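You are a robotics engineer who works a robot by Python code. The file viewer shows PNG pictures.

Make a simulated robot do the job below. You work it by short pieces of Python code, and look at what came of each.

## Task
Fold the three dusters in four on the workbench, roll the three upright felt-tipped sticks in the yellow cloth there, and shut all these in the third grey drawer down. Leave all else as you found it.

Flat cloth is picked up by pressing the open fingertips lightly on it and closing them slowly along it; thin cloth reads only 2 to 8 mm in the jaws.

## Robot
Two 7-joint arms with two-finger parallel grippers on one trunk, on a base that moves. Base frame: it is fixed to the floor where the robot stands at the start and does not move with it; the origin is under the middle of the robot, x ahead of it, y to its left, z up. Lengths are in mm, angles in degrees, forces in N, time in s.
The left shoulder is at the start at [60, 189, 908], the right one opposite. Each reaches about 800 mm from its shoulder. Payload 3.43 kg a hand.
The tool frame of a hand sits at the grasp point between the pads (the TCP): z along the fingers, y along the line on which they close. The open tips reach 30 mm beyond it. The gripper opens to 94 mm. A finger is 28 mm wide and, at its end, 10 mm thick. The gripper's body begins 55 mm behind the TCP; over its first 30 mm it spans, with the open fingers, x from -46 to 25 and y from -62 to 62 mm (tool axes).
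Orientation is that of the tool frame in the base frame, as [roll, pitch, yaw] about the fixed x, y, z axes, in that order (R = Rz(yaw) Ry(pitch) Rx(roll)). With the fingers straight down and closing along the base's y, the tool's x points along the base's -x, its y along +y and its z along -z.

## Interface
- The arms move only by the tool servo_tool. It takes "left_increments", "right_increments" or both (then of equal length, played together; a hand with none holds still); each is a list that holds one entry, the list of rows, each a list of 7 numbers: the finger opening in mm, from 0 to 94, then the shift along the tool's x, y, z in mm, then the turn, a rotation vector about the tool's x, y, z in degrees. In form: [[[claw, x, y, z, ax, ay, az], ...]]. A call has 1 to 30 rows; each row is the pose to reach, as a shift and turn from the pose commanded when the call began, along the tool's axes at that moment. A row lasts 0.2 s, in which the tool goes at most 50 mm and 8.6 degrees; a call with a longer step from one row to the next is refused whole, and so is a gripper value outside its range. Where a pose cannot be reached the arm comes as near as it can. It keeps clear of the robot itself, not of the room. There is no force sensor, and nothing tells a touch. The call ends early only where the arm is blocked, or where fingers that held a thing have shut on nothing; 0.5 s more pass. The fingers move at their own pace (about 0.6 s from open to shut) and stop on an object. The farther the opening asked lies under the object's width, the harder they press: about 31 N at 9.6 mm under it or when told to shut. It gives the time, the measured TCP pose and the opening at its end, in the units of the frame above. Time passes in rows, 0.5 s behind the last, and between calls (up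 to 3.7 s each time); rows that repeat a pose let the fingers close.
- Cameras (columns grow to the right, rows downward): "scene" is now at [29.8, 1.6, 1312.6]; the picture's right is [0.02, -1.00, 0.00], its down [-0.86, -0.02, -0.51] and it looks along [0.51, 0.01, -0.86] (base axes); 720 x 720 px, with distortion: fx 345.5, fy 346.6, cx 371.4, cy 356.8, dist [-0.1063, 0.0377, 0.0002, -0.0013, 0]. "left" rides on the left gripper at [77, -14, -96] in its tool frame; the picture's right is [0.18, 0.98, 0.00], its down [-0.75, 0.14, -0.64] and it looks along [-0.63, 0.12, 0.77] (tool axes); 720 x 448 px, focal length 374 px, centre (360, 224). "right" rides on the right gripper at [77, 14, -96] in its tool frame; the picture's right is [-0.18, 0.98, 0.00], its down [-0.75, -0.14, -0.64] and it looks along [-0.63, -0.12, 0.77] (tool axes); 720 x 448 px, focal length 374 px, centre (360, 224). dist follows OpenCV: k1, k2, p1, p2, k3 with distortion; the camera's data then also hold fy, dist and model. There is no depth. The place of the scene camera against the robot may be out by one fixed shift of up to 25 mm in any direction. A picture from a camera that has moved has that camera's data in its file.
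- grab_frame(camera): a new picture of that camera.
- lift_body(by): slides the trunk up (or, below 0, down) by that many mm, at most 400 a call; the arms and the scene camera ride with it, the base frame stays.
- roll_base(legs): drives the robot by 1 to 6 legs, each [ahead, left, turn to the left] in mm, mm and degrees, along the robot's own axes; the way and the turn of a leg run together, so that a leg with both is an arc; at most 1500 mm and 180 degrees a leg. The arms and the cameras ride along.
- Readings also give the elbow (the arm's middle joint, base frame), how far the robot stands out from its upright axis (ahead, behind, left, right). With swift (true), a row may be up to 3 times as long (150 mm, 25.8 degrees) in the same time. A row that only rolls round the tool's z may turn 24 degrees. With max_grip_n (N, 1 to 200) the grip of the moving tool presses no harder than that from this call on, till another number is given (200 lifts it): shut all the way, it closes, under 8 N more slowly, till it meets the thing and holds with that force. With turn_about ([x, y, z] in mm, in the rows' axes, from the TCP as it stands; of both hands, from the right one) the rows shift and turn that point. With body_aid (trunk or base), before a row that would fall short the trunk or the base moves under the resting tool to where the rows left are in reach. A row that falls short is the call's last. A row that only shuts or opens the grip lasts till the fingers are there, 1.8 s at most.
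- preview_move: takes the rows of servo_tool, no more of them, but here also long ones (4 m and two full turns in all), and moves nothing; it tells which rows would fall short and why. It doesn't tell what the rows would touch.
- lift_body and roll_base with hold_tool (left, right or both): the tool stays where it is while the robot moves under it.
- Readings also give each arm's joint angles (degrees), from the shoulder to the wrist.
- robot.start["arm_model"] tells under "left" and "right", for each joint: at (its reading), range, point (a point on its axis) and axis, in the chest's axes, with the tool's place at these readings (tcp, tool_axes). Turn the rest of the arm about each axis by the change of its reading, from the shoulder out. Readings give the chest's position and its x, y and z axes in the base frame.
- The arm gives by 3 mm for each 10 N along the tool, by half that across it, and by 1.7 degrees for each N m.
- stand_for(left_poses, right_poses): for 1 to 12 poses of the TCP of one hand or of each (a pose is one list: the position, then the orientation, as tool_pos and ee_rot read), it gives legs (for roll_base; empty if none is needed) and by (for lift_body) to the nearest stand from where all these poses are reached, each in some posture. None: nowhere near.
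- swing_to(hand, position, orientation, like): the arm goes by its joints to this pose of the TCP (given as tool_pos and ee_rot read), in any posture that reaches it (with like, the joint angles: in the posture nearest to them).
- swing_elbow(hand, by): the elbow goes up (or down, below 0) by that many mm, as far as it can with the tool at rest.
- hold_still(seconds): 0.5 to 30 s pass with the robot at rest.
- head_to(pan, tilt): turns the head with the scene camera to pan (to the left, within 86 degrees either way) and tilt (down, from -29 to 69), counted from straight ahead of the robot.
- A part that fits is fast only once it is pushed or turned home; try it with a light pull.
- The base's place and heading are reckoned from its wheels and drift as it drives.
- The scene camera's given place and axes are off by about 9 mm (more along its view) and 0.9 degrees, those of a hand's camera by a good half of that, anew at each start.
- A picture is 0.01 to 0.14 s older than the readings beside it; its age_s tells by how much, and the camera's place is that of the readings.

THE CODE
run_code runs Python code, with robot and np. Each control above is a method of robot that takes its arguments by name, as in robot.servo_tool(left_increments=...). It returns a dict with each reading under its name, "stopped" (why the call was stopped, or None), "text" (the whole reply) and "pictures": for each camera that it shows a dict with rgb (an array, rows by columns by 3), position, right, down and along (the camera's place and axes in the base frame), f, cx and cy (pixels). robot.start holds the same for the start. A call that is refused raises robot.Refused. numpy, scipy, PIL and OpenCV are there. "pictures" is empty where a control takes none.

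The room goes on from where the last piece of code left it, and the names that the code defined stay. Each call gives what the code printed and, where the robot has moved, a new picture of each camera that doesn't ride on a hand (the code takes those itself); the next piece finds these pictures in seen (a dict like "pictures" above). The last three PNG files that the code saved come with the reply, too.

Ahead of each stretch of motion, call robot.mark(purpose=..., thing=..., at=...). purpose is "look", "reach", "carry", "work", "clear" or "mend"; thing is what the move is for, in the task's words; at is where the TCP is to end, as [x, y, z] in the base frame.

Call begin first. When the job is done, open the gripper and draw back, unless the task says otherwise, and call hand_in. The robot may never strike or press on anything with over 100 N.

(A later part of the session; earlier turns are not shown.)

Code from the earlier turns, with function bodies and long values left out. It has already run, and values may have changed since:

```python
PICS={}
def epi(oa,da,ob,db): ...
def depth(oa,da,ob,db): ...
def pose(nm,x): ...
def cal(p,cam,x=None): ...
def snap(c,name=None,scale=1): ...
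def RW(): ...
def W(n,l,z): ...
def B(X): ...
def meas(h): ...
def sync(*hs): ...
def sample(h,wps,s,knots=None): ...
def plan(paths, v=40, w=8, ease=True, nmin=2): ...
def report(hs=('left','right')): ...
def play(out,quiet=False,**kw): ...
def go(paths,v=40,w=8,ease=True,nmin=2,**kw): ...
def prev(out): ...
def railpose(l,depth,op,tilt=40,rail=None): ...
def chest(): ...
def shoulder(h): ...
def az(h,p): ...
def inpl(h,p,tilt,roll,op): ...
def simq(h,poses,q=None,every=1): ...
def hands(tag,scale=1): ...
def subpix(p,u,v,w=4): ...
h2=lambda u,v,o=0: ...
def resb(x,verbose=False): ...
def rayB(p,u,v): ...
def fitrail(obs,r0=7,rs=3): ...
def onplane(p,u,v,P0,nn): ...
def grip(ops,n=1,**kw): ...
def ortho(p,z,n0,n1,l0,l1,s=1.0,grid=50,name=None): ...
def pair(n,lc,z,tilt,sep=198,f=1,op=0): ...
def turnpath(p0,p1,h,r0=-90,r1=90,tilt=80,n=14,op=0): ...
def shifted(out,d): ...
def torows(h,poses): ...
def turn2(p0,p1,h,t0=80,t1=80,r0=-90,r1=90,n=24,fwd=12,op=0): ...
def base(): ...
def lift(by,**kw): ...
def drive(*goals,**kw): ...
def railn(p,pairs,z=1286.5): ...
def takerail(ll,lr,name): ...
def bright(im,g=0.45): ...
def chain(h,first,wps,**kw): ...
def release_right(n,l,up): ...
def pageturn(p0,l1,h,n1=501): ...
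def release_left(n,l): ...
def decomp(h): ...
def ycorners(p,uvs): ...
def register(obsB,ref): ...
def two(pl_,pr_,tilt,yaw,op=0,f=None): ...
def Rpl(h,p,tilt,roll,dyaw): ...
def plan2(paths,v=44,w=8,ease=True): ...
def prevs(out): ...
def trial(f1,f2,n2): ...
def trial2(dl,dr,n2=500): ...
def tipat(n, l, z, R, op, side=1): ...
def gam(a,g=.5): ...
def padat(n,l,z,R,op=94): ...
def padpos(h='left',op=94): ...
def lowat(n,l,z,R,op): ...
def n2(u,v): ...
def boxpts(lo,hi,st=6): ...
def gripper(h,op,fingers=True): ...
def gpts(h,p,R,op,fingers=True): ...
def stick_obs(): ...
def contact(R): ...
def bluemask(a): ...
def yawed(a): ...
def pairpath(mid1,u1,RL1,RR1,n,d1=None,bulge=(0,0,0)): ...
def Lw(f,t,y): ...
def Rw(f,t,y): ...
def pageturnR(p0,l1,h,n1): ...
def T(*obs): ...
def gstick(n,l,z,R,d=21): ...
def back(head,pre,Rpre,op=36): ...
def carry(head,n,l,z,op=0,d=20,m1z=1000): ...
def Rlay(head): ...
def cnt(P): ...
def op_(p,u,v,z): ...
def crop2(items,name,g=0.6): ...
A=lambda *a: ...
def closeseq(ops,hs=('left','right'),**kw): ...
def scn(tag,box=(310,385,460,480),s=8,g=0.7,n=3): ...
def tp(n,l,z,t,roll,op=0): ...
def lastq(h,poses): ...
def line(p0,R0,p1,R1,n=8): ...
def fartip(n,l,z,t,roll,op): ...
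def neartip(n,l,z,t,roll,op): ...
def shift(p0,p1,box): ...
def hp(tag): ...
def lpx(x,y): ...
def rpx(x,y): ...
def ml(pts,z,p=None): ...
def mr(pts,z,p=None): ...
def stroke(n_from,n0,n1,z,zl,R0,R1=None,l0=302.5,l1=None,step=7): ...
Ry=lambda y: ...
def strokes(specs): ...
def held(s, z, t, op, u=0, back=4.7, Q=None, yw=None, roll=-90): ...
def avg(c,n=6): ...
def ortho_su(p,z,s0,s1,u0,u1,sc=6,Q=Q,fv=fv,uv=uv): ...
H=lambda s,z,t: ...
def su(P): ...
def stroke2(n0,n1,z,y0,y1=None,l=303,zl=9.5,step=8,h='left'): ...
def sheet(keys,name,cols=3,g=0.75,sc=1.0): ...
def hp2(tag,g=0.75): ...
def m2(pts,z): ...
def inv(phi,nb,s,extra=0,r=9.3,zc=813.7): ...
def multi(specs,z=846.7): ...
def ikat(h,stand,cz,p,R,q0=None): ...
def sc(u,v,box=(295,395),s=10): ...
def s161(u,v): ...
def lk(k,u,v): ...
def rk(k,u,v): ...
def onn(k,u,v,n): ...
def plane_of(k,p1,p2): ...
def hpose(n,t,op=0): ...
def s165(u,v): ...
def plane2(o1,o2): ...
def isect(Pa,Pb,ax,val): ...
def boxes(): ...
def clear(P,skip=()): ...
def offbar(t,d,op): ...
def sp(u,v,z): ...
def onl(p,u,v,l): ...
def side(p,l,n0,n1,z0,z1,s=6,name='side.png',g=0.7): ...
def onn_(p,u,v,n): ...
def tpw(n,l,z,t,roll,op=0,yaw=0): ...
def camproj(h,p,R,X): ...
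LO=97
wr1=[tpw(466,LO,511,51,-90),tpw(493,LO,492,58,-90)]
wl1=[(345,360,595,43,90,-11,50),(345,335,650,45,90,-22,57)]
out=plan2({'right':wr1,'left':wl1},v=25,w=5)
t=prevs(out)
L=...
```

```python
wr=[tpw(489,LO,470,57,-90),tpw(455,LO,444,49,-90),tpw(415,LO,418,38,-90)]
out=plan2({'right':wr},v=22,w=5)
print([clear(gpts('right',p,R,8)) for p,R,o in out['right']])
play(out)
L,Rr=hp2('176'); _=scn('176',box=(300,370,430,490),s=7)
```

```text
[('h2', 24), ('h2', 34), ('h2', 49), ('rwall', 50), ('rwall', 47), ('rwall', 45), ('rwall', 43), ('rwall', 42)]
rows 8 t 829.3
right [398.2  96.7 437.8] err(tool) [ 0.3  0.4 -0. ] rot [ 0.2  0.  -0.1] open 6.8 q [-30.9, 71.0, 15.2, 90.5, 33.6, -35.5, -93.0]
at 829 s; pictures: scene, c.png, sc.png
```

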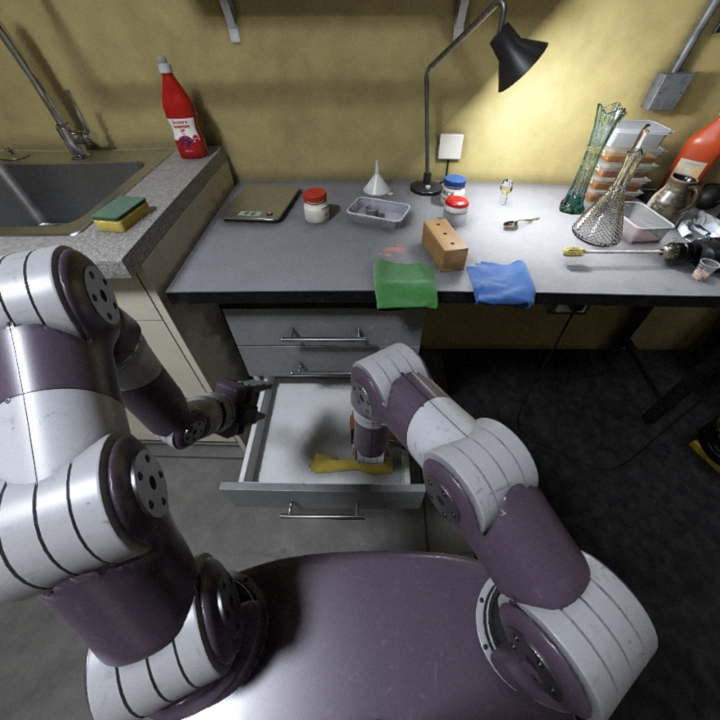

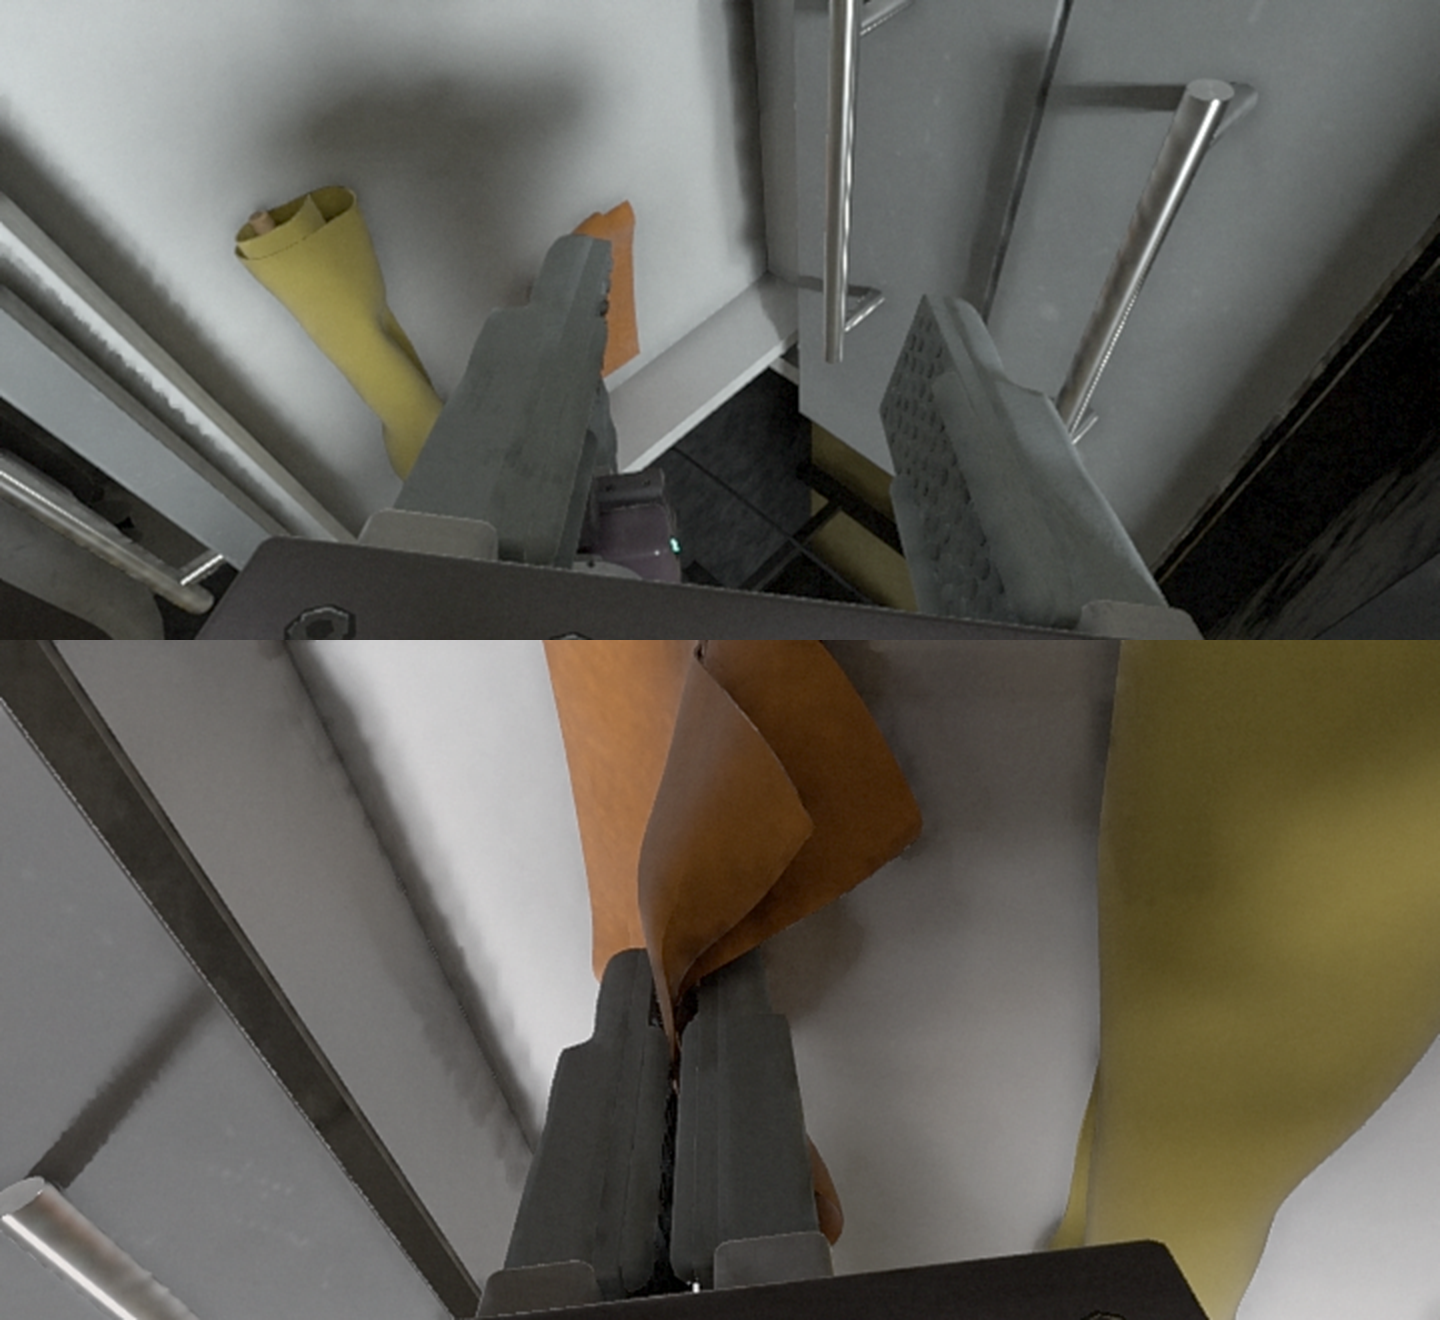

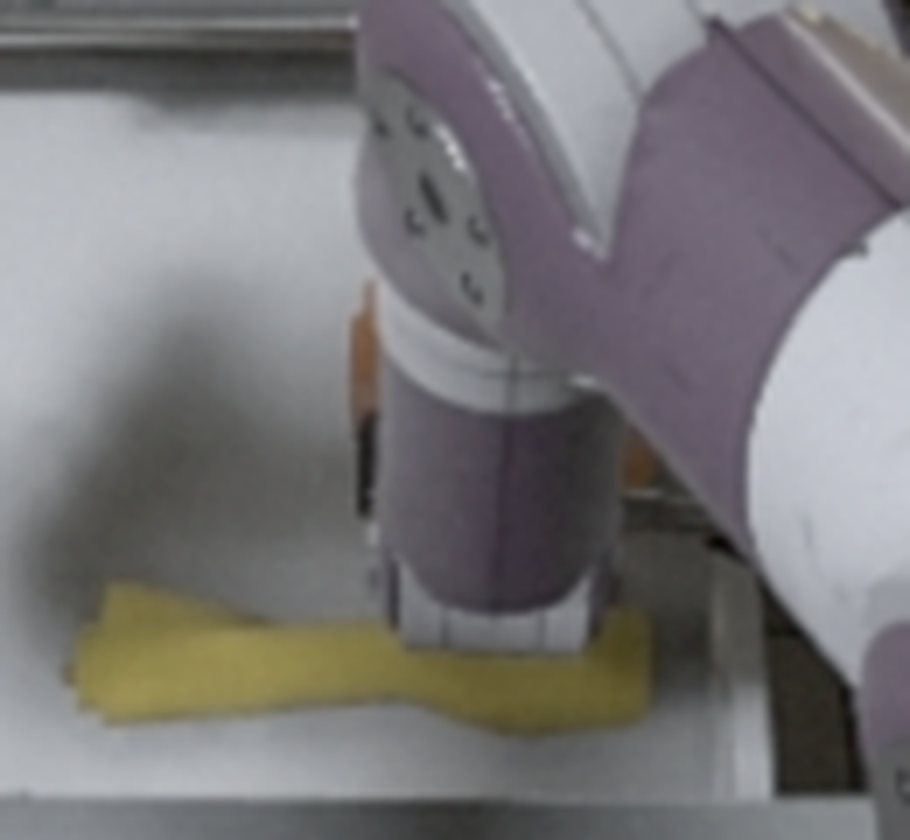

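```python
print([np.round(op_(L,u/2,v/2,368),0).tolist() for u,v in ((630,203),(634,280),(638,352),(590,215))])
print([np.round(op_(Rr,u/2,(v-640)/2,368),0).tolist() for u,v in ((545,642),(592,900),(596,980))])
print('roll far edge',[np.round(op_(Rr,u/2,(v-640)/2,378),0).tolist() for u,v in ((1120,645),(1100,850),(1098,1060))])
print('wall junction',[np.round(op_(L,u/2,v/2,364),0).tolist() for u,v in ((762,275),(645,352))])
```

```text
[[503.0, 148.0, 368.0], [491.0, 92.0, 368.0], [479.0, 30.0, 368.0], [473.0, 157.0, 368.0]]
[[487.0, 44.0, 368.0], [501.0, 115.0, 368.0], [513.0, 147.0, 368.0]]
roll far edge [[355.0, 47.0, 378.0], [354.0, 76.0, 378.0], [349.0, 119.0, 378.0]]
wall junction [[612.0, 9.0, 364.0], [487.0, 20.0, 364.0]]
at 829 s; pictures: none, as the robot has not moved
```

```python
wr=[tpw(402,LO,394,35,-90),tpw(394,LO,377,31,-90)]
out=plan2({'right':wr},v=18,w=5)
print([clear(gpts('right',p,R,8)) for p,R,o in out['right']])
play(out)
Rr=snap('right'); r_a=Rr
robot.mark(purpose='clear',thing='the orange duster',at=W(365,LO,480).tolist())
rows=[tp(395,LO,379,31,-90,16.),tp(395,LO,382,31,-90,28.),tp(392,LO,387,30,-90,36.),tp(382,LO,399,27,-90,40.),tp(374,LO,420,25,-90,44.),tp(372,LO-5,455,25,-90,50.),tp(372,LO-14,490,26,-90,54.),tp(374,LO-25,515,28,-90,57.)]
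print([clear(gpts('right',p,R,o)) for p,R,o in rows])
play({'right':rows})
L,Rr=hp2('177'); _=scn('177',box=(300,370,430,490),s=7)
```

```text
[('rwall', 38), ('floor', 30), ('floor', 18), ('floor', 9), ('floor', 4)]
rows 5 t 830.8
right [380.2  96.7 398.8] err(tool) [0.3 0.1 0. ] rot [-0.   0.1 -0.1] open 6.4 q [-30.7, 76.0, 14.3, 86.3, 34.4, -28.2, -93.8]
[('floor', 4), ('floor', 4), ('floor', 7), ('floor', 19), ('panel', 34), ('panel', 54), ('rwall', 63), ('rwall', 72)]
rows 8 t 833.9
right [361.7  72.2 537.3] err(tool) [-0.2 -0.1  0.4] rot [ 0.  -0.1 -0.3] open 57.2 q [-27.9, 49.0, 14.6, 109.8, 35.4, -22.5, -98.1]
at 834 s; pictures: scene, c.png, sc.png
```

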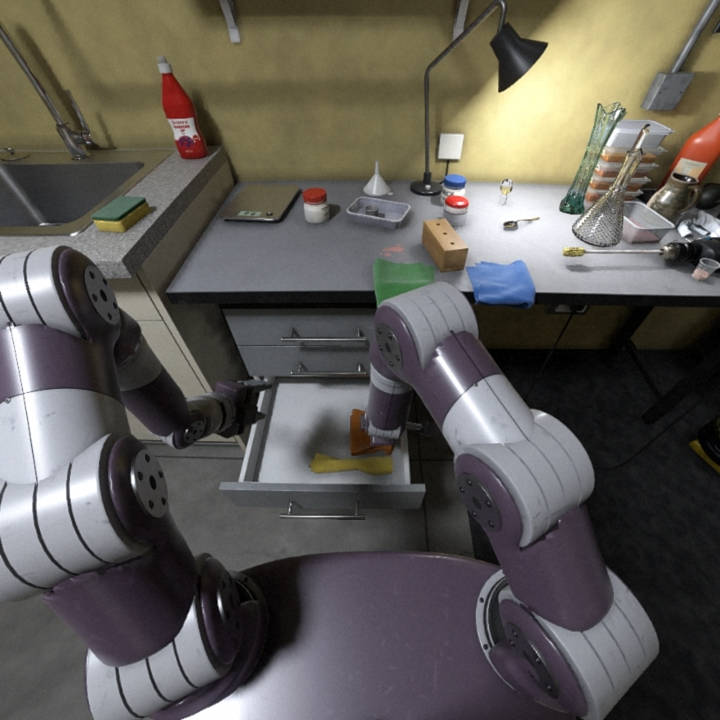

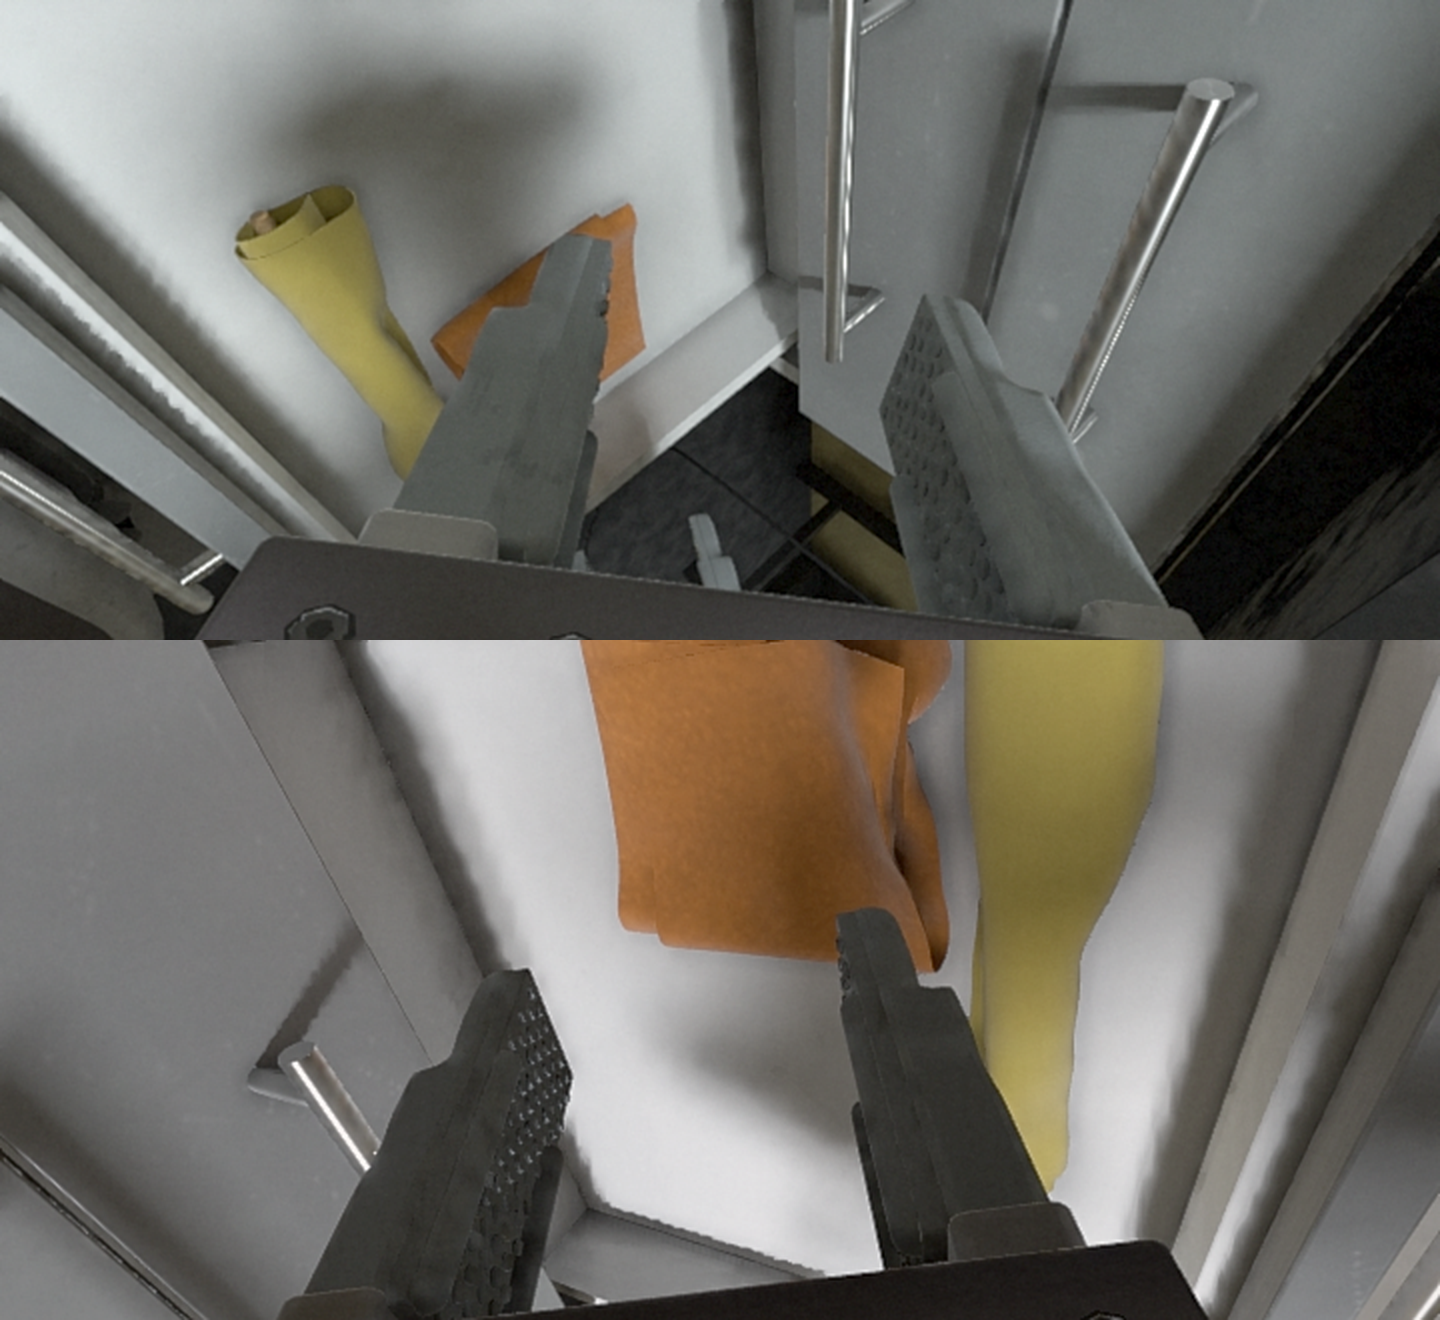

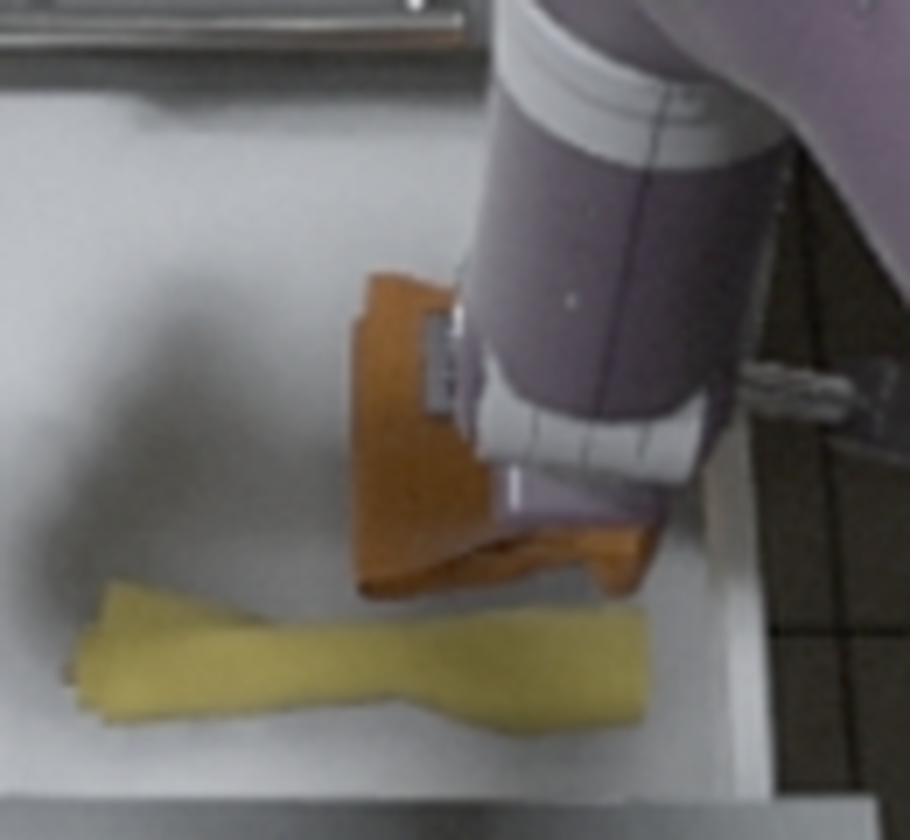

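```python
wr=[(378,10,590,33,-90,0,57),(392,-90,690,55,-90,0,57),(410,-178,803,85,-90,0,57)]
wl=[(355,290,680,52,90,-20,57),(380,170,745,68,90,-12,57),(405,27,803,85,90,0,57)]
out=plan2({'right':wr,'left':wl},v=40)
_=simq('right',out['right'],every=2); _=simq('left',out['left'],every=2)
print([round(float(np.min(np.linalg.norm(gpts('right',*a)[:,None]-gpts('left',*b)[None],axis=2)))) for a,b in zip(out['right'],out['left'])])
print(prevs(out))
```

```text
right 0 [365.  61. 547.] [-26  47  15 111  34 -22 -98] 0.0
right 2 [378.  11. 589.] [-18  39  16 117  23 -26 -95] 0.0
right 4 [386. -43. 640.] [ -9  30  19 124  11 -36 -92] 0.0
right 6 [392. -92. 693.] [  1  24  21 130   0 -50 -90] 0.0
right 8 [ 400. -136.  745.] [ 11  20  22 132 -11 -63 -89] 0.0
right 10 [ 408. -171.  792.] [ 19  19  23 130 -19 -75 -87] 0.0
right 11 [ 410. -178.  803.] [ 20  20  23 129 -20 -77 -87] 0.0
left 0 [347. 328. 655.] [ 21  26  21 128 -46 -43 -85] 0.0
left 2 [355. 291. 680.] [ 13  22  23 131 -35 -49 -87] 0.0
left 4 [367. 233. 713.] [ -1  18  25 133 -16 -56 -89] 0.0
left 6 [381. 167. 746.] [-20  18  24 131   8 -61 -91] 0.0
left 8 [393. 101. 775.] [-35  22  22 124  30 -65 -97] 0.0
left 10 [403.  41. 798.] [ -46   29   18  113   47  -69 -105] 0.0
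left 11 [405.  27. 803.] [ -48   31   17  110   51  -70 -107] 0.0
[176, 184, 191, 192, 190, 183, 174, 162, 149, 133, 117, 109]
every row is in reach
at 834 s; pictures: scene
```

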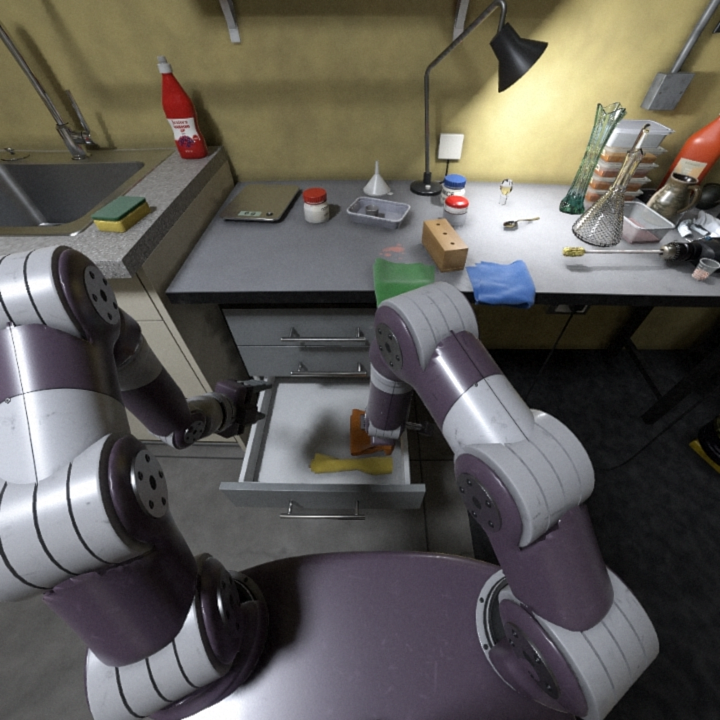

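```python
robot.mark(purpose='reach',thing='the blue duster',at=W(476,-178,803).tolist())
play(plan2({'right':[(378,0,575,31,-90,0,57)]},v=40))
Rr=snap('right'); PICS['r178']=Rr
crop2([(Rr,(240,0,560,200),4)],'c2.png',g=0.7)
_=scn('178',box=(330,390,420,485),s=9)
```

```text
rows 5 t 835.5
right [378.3  -0.5 575.3] err(tool) [ 0.5 -0.4 -0.1] rot [-0.  -0.2 -0.1] open 57.2 q [-15.8, 40.4, 17.4, 115.5, 19.7, -24.6, -94.2]
at 835 s; pictures: scene, c2.png, sc.png
```

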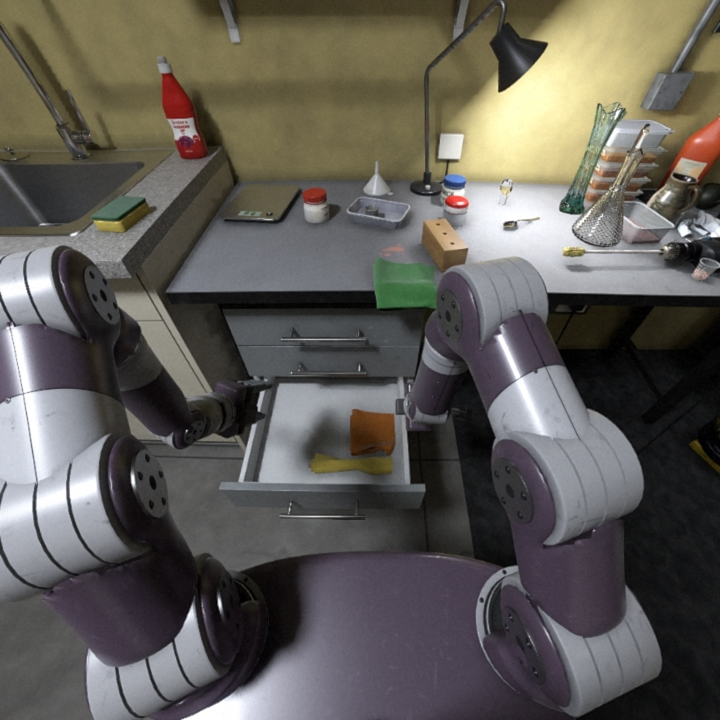

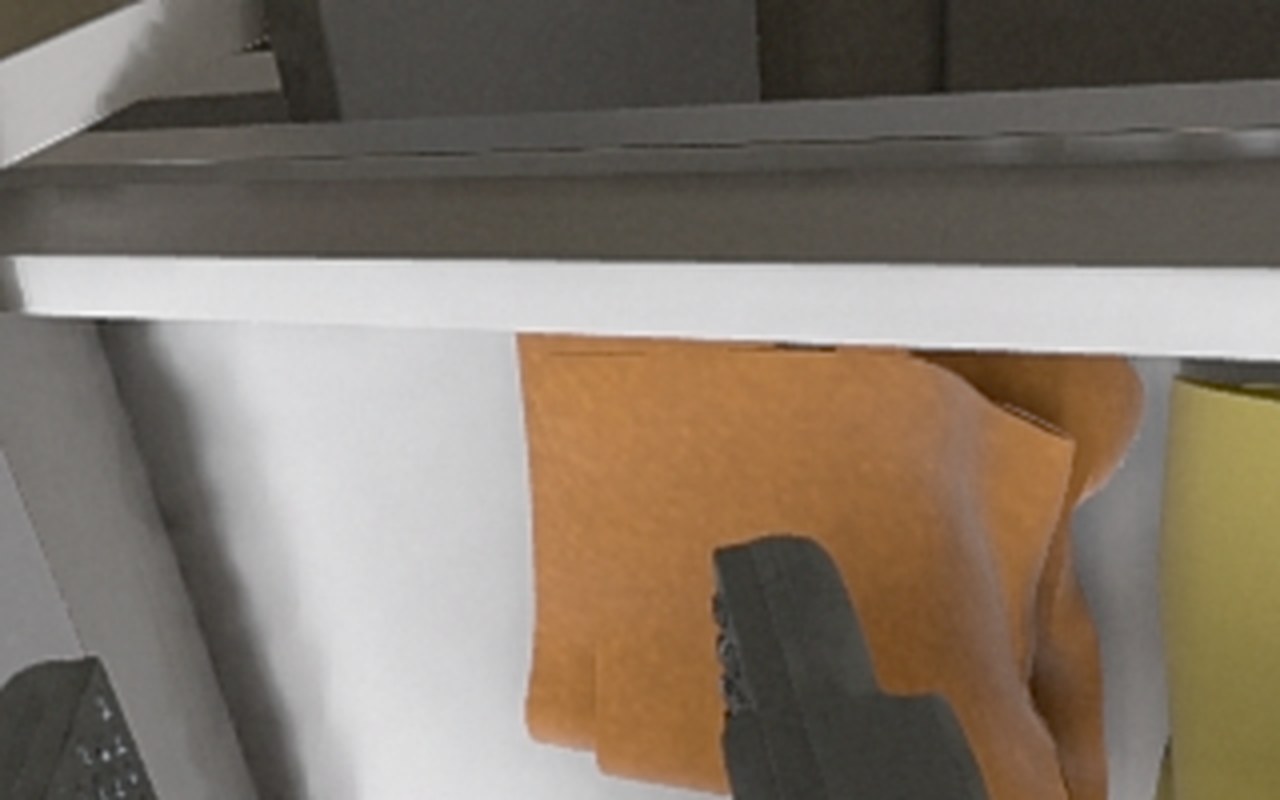

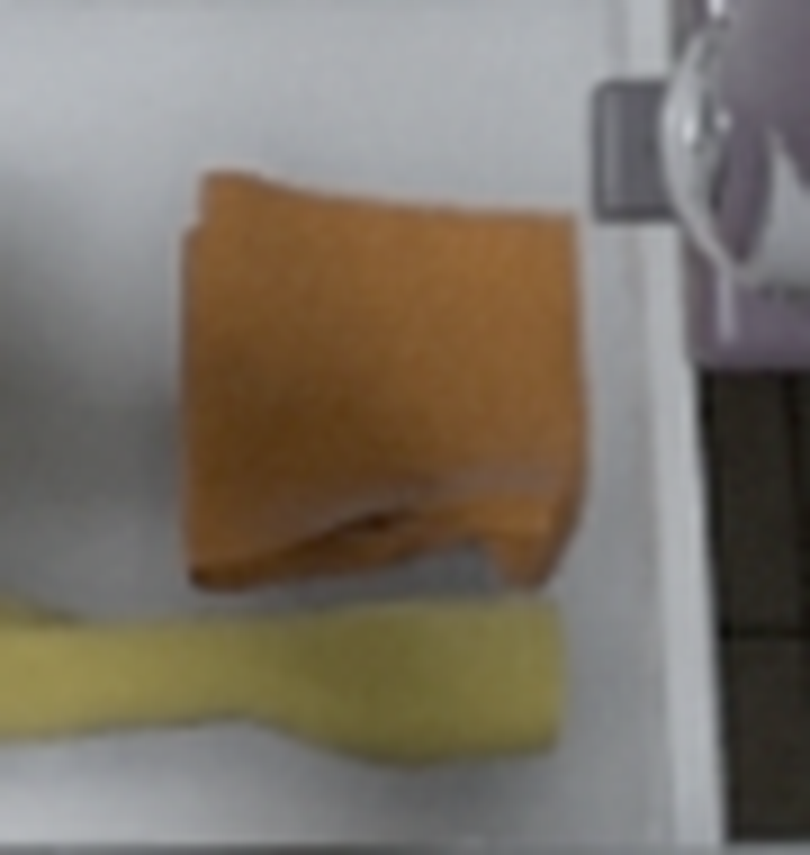

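```python
def r8(u,v): return ('r178',240+u/4-.37,v/4-.37)
def s8(u,v): return ('s178',330+u/9-.44,390+v/9-.44)
print('top corner',T(r8(1075,437),rk('r177',905,668)),T(r8(1075,437),s8(548,535)))
print('gap',T(r8(1032,690),rk('r177',897,862)))
print('far left',T(r8(528,732),rk('r177',620,920)), T(r8(598,772),rk('r177',660,944)))
print('bulge',T(r8(1142,400),rk('r177',950,665)),T(r8(1075,510),rk('r177',910,725)))
print('ridge',T(r8(950,400),rk('r177',845,665)))
s=PICS['s178']
print([np.round(op_(s,*s8(u,v)[1:],370)).tolist() for u,v in ((205,172),(575,213),(585,450),(545,588),(480,540),(195,588))])
crop2([(PICS['r177'],(380,0,500,180),7)],'c2.png',g=0.7)
```

```text
top corner (array([368.1,  46.1, 391.5]), np.float64(0.4)) (array([367.5,  45.7, 391.7]), np.float64(0.3))
gap (array([375.4, 107.9, 380.7]), np.float64(0.6))
far left (array([499.2, 139. , 385.2]), np.float64(0.4)) (array([480.9, 148.9, 384.8]), np.float64(0.2))
bulge (array([363.9,  54.1, 359.3]), np.float64(0.7)) (array([367.9,  61.8, 388.5]), np.float64(0.4))
ridge (array([395.1,  50. , 370.1]), np.float64(1.2))
[[509.0, 153.0, 370.0], [492.0, 31.0, 370.0], [406.0, 32.0, 370.0], [360.0, 46.0, 370.0], [376.0, 65.0, 370.0], [361.0, 151.0, 370.0]]
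at 835 s; pictures: c2.png
```

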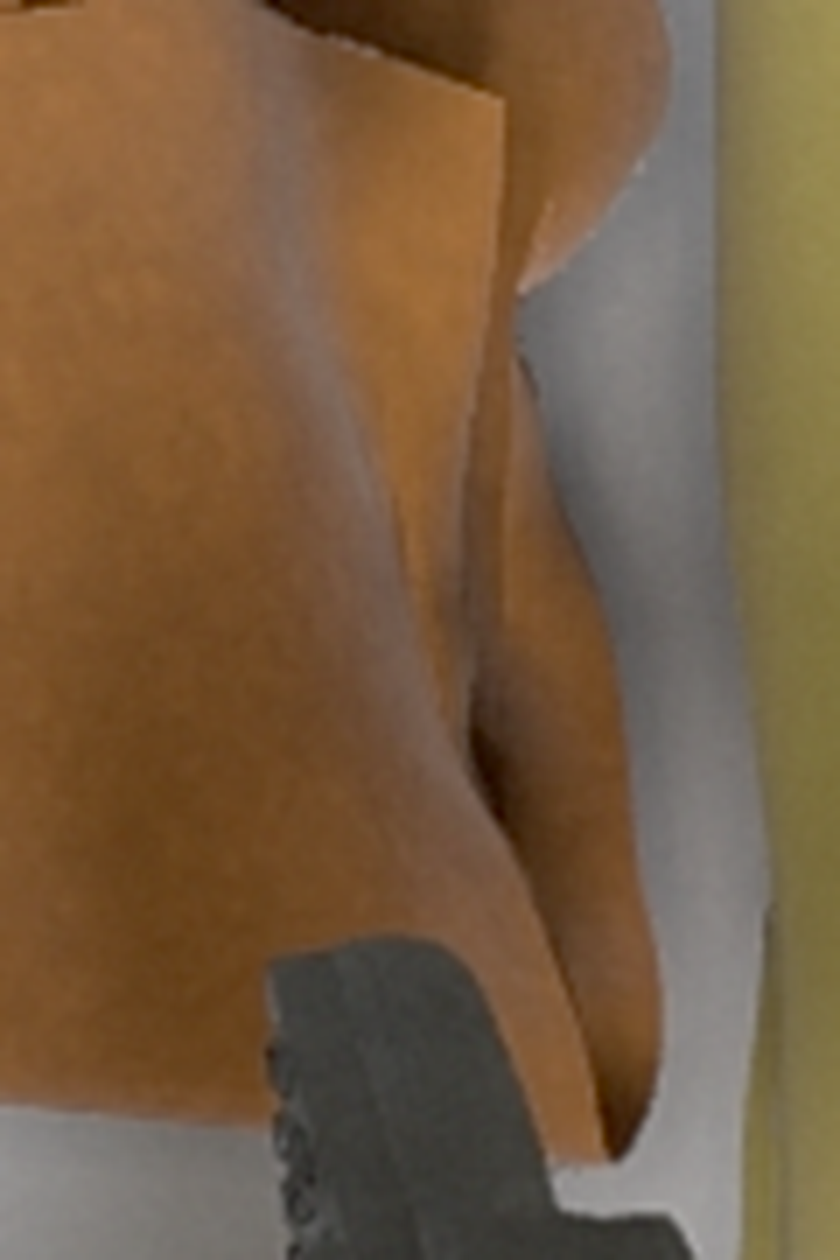

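```python
robot.mark(purpose='mend',thing='the orange duster',at=W(483,68,398).tolist())
LM=68
wr=[tpw(436,48,470,34,-90,12),tpw(458,LM,400,35,-90,0),tpw(460,LM,376,35,-90,0)]
out=plan2({'right':wr},v=32)
print([clear(gpts('right',p,R,o),skip=('floor',)) for p,R,o in out['right']], clear(gpts('right',*tp(500,LM,376,35,-90,0)),skip=('floor',)))
t=prevs(out); print(t)
if t=='every row is in reach':
    play(out)
    L,Rr=hp2('179')
```

```text
[('rwall', 90), ('rwall', 76), ('rwall', 58), ('rwall', 39), ('rwall', 25), ('rwall', 29), ('rwall', 25), ('rwall', 17), ('rwall', 5)] ('rwall', 5)
every row is in reach
rows 9 t 837.8
right [444.4  67.9 397.1] err(tool) [ 0.1  0.1 -0.4] rot [-0.   0.1 -0.1] open 0.0 q [-23.2, 80.1, 12.6, 76.9, 32.0, -25.8, -99.7]
at 838 s; pictures: scene, c.png
```

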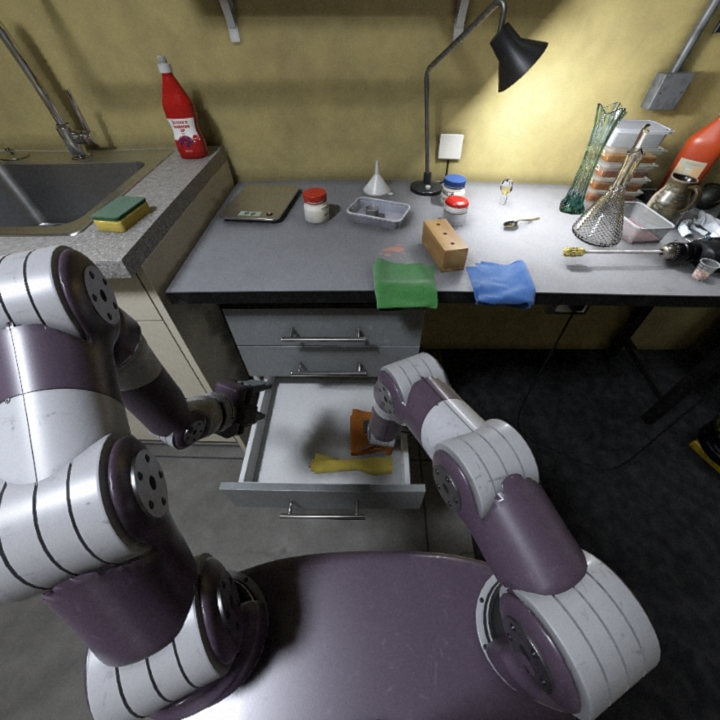

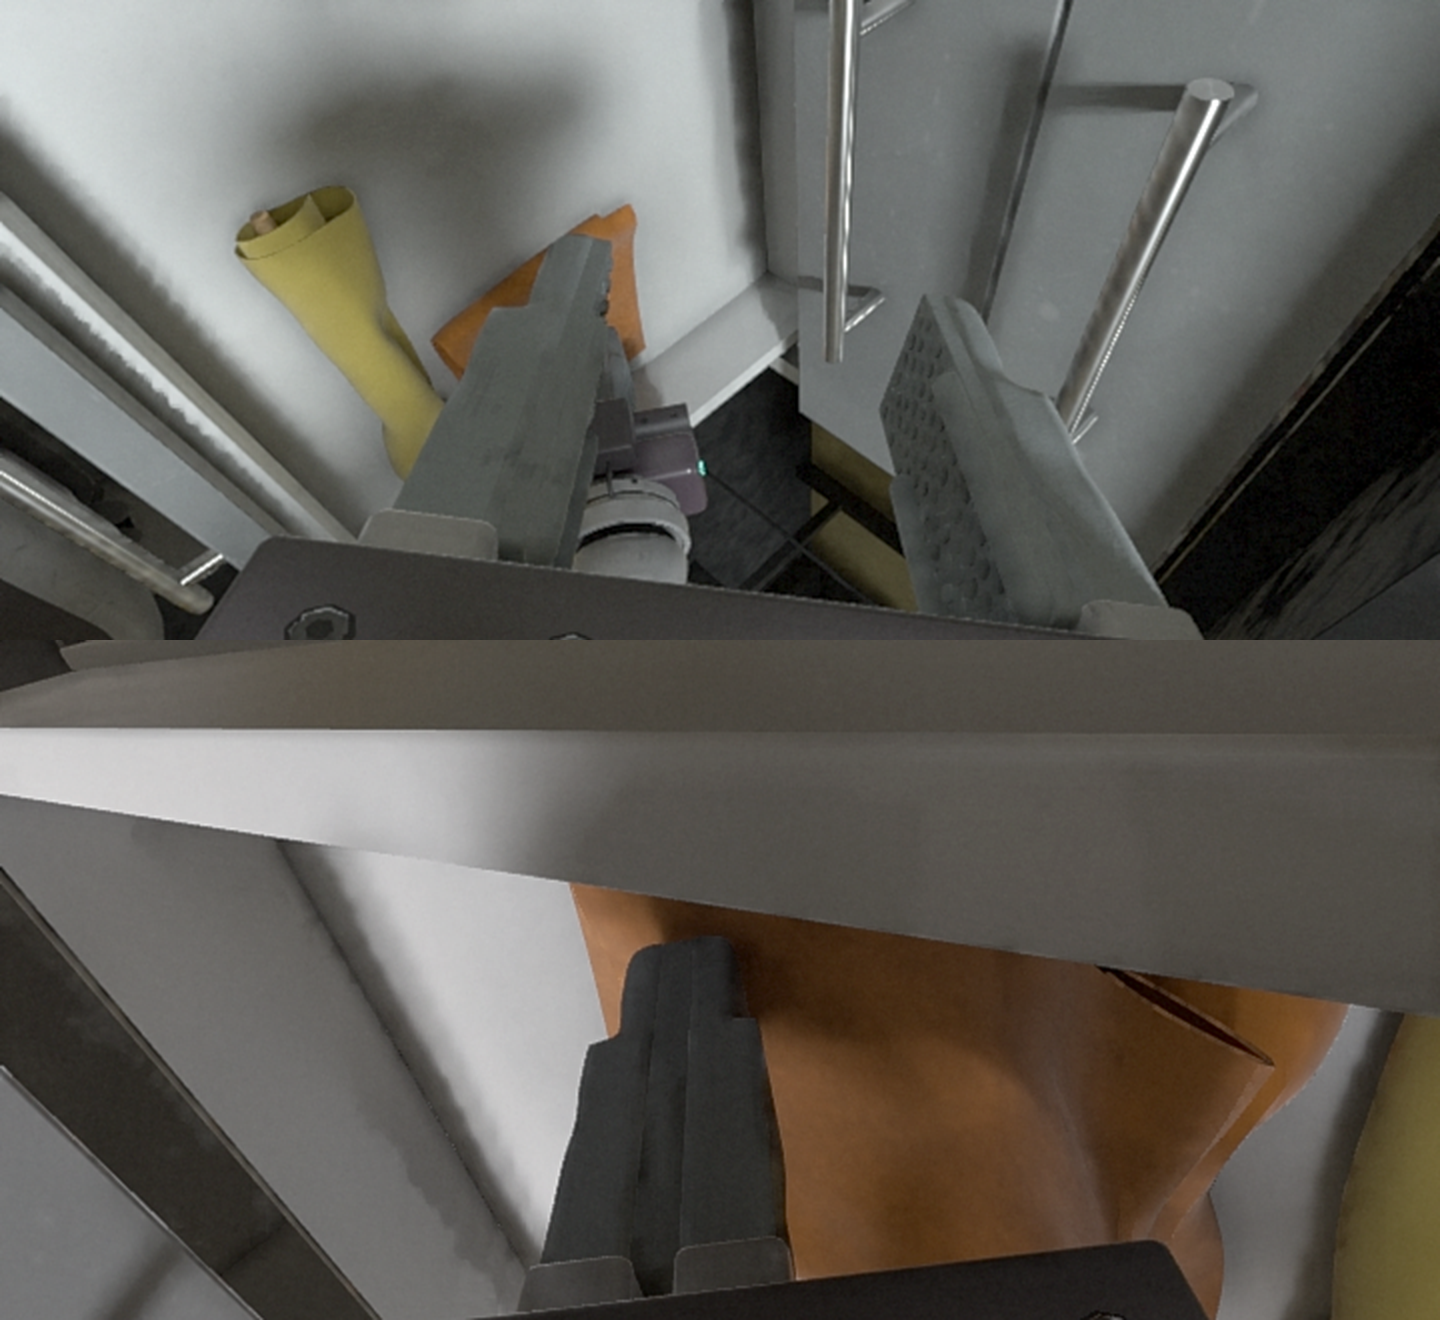

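```python
print(B(Rr['position']))
for t in (35,30,26,22):
    print(t,[clear(gpts('right',*tp(n,LM,373,t,-90,0)),skip=sk) for n in (460,495) for sk in (('floor',),('floor','rwall'))])
crop2([(Rr,(280,110,420,220),7)],'c2.png',g=0.5)
print('wall top inner',[np.round(op_(Rr,u/2,(v-640)/2,432),1).tolist() for u,v in ((10,796),(700,900),(1430,1012))],'outer',[np.round(op_(Rr,u/2,(v-640)/2,432),1).tolist() for u,v in ((10,729),(700,731),(1430,734))])
```

```text
[372.6 -13.  465.8]
35 [('rwall', 2), ('h2', 62), ('rwall', 2), ('h2', 33)]
30 [('rwall', 10), ('h2', 53), ('rwall', 10), ('h2', 24)]
26 [('rwall', 16), ('h2', 46), ('rwall', 16), ('h2', 20)]
22 [('rwall', 21), ('h2', 38), ('h2', 19), ('h2', 19)]
wall top inner [[545.8, 8.8, 432.0], [402.3, 8.7, 432.0], [366.2, 8.8, 432.0]] outer [[518.9, -1.7, 432.0], [399.6, -1.7, 432.0], [369.6, -1.6, 432.0]]
at 838 s; pictures: c2.png
```

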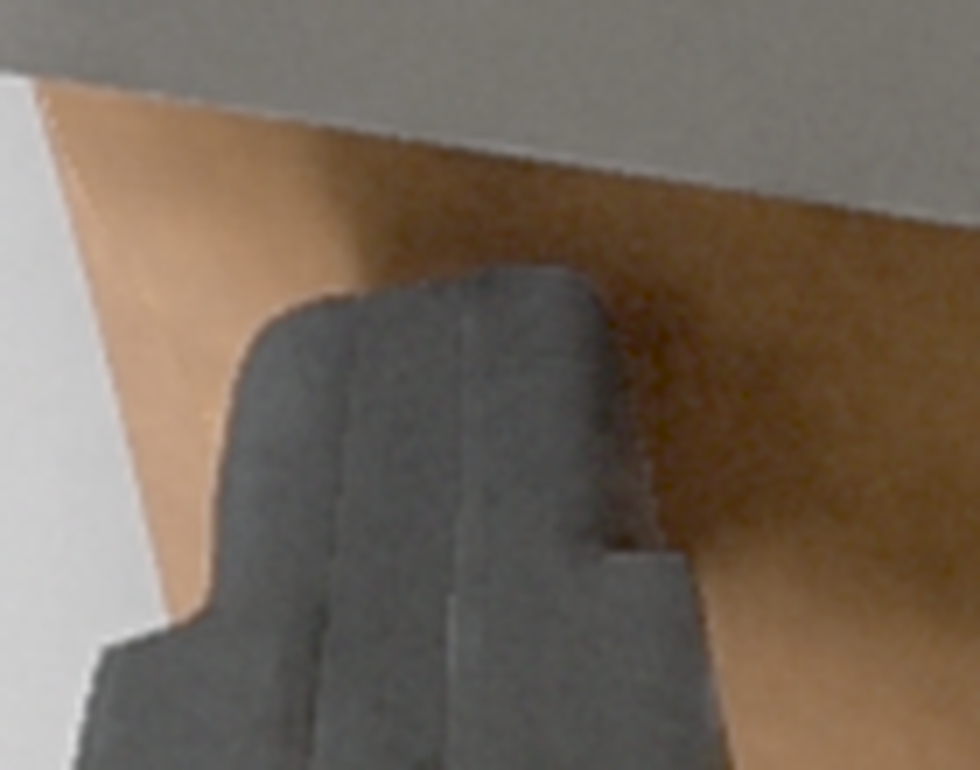

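```python
go({'right':[tp(461,LM,371.5,27,-90,0)]},v=10,w=5)
Rr=snap('right'); crop2([(Rr,(200,100,700,340),3)],'c2.png',g=0.55)
```

```text
rows 4 t 839.1
right [449.7  68.7 395.7] err(tool) [-0.7 -1.4 -0.9] rot [0.2 0.  0.1] open 0.0 q [-21.7, 82.9, 5.5, 75.9, 46.2, -13.9, -115.4]
at 839 s; pictures: scene, c2.png
```

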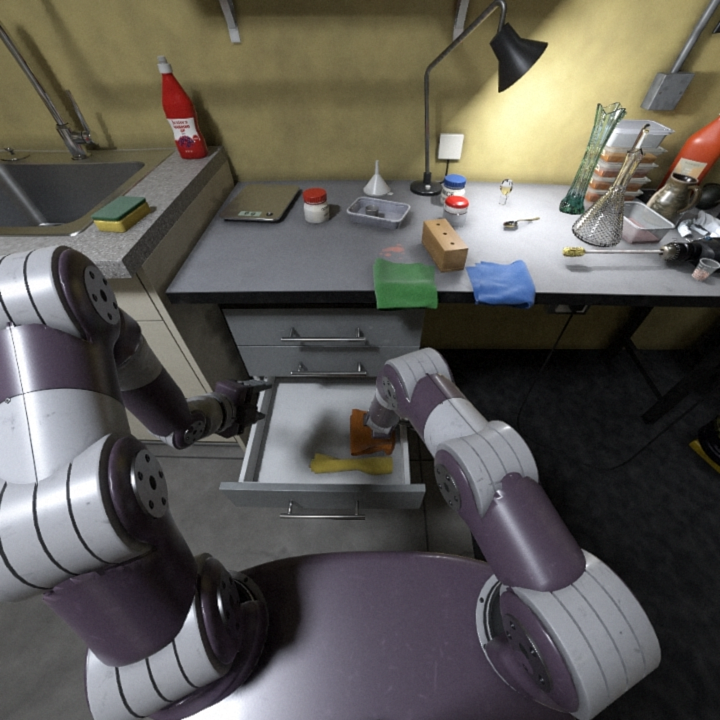

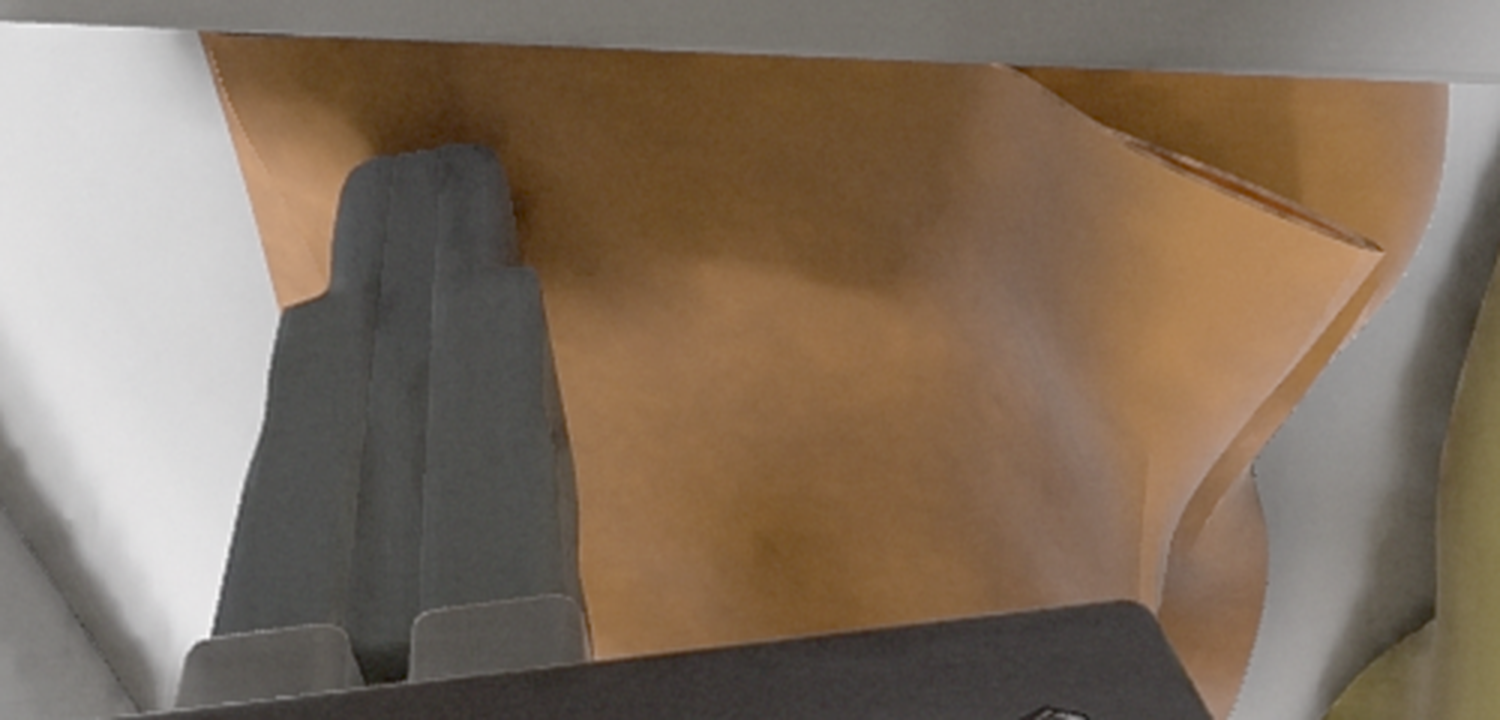

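```python
go({'right':[tp(493,LM,371,28,-90,0)]},v=7,w=5)
L,Rr=hp2('180')
```

```text
rows 7 t 840.8
right [480.5  68.7 395.6] err(tool) [-0.7 -1.  -1.8] rot [-0.1 -0.2  0.2] open 0.0 q [-20.2, 89.6, -3.3, 72.3, 61.7, -10.6, -132.6]
at 841 s; pictures: scene, c.png
```

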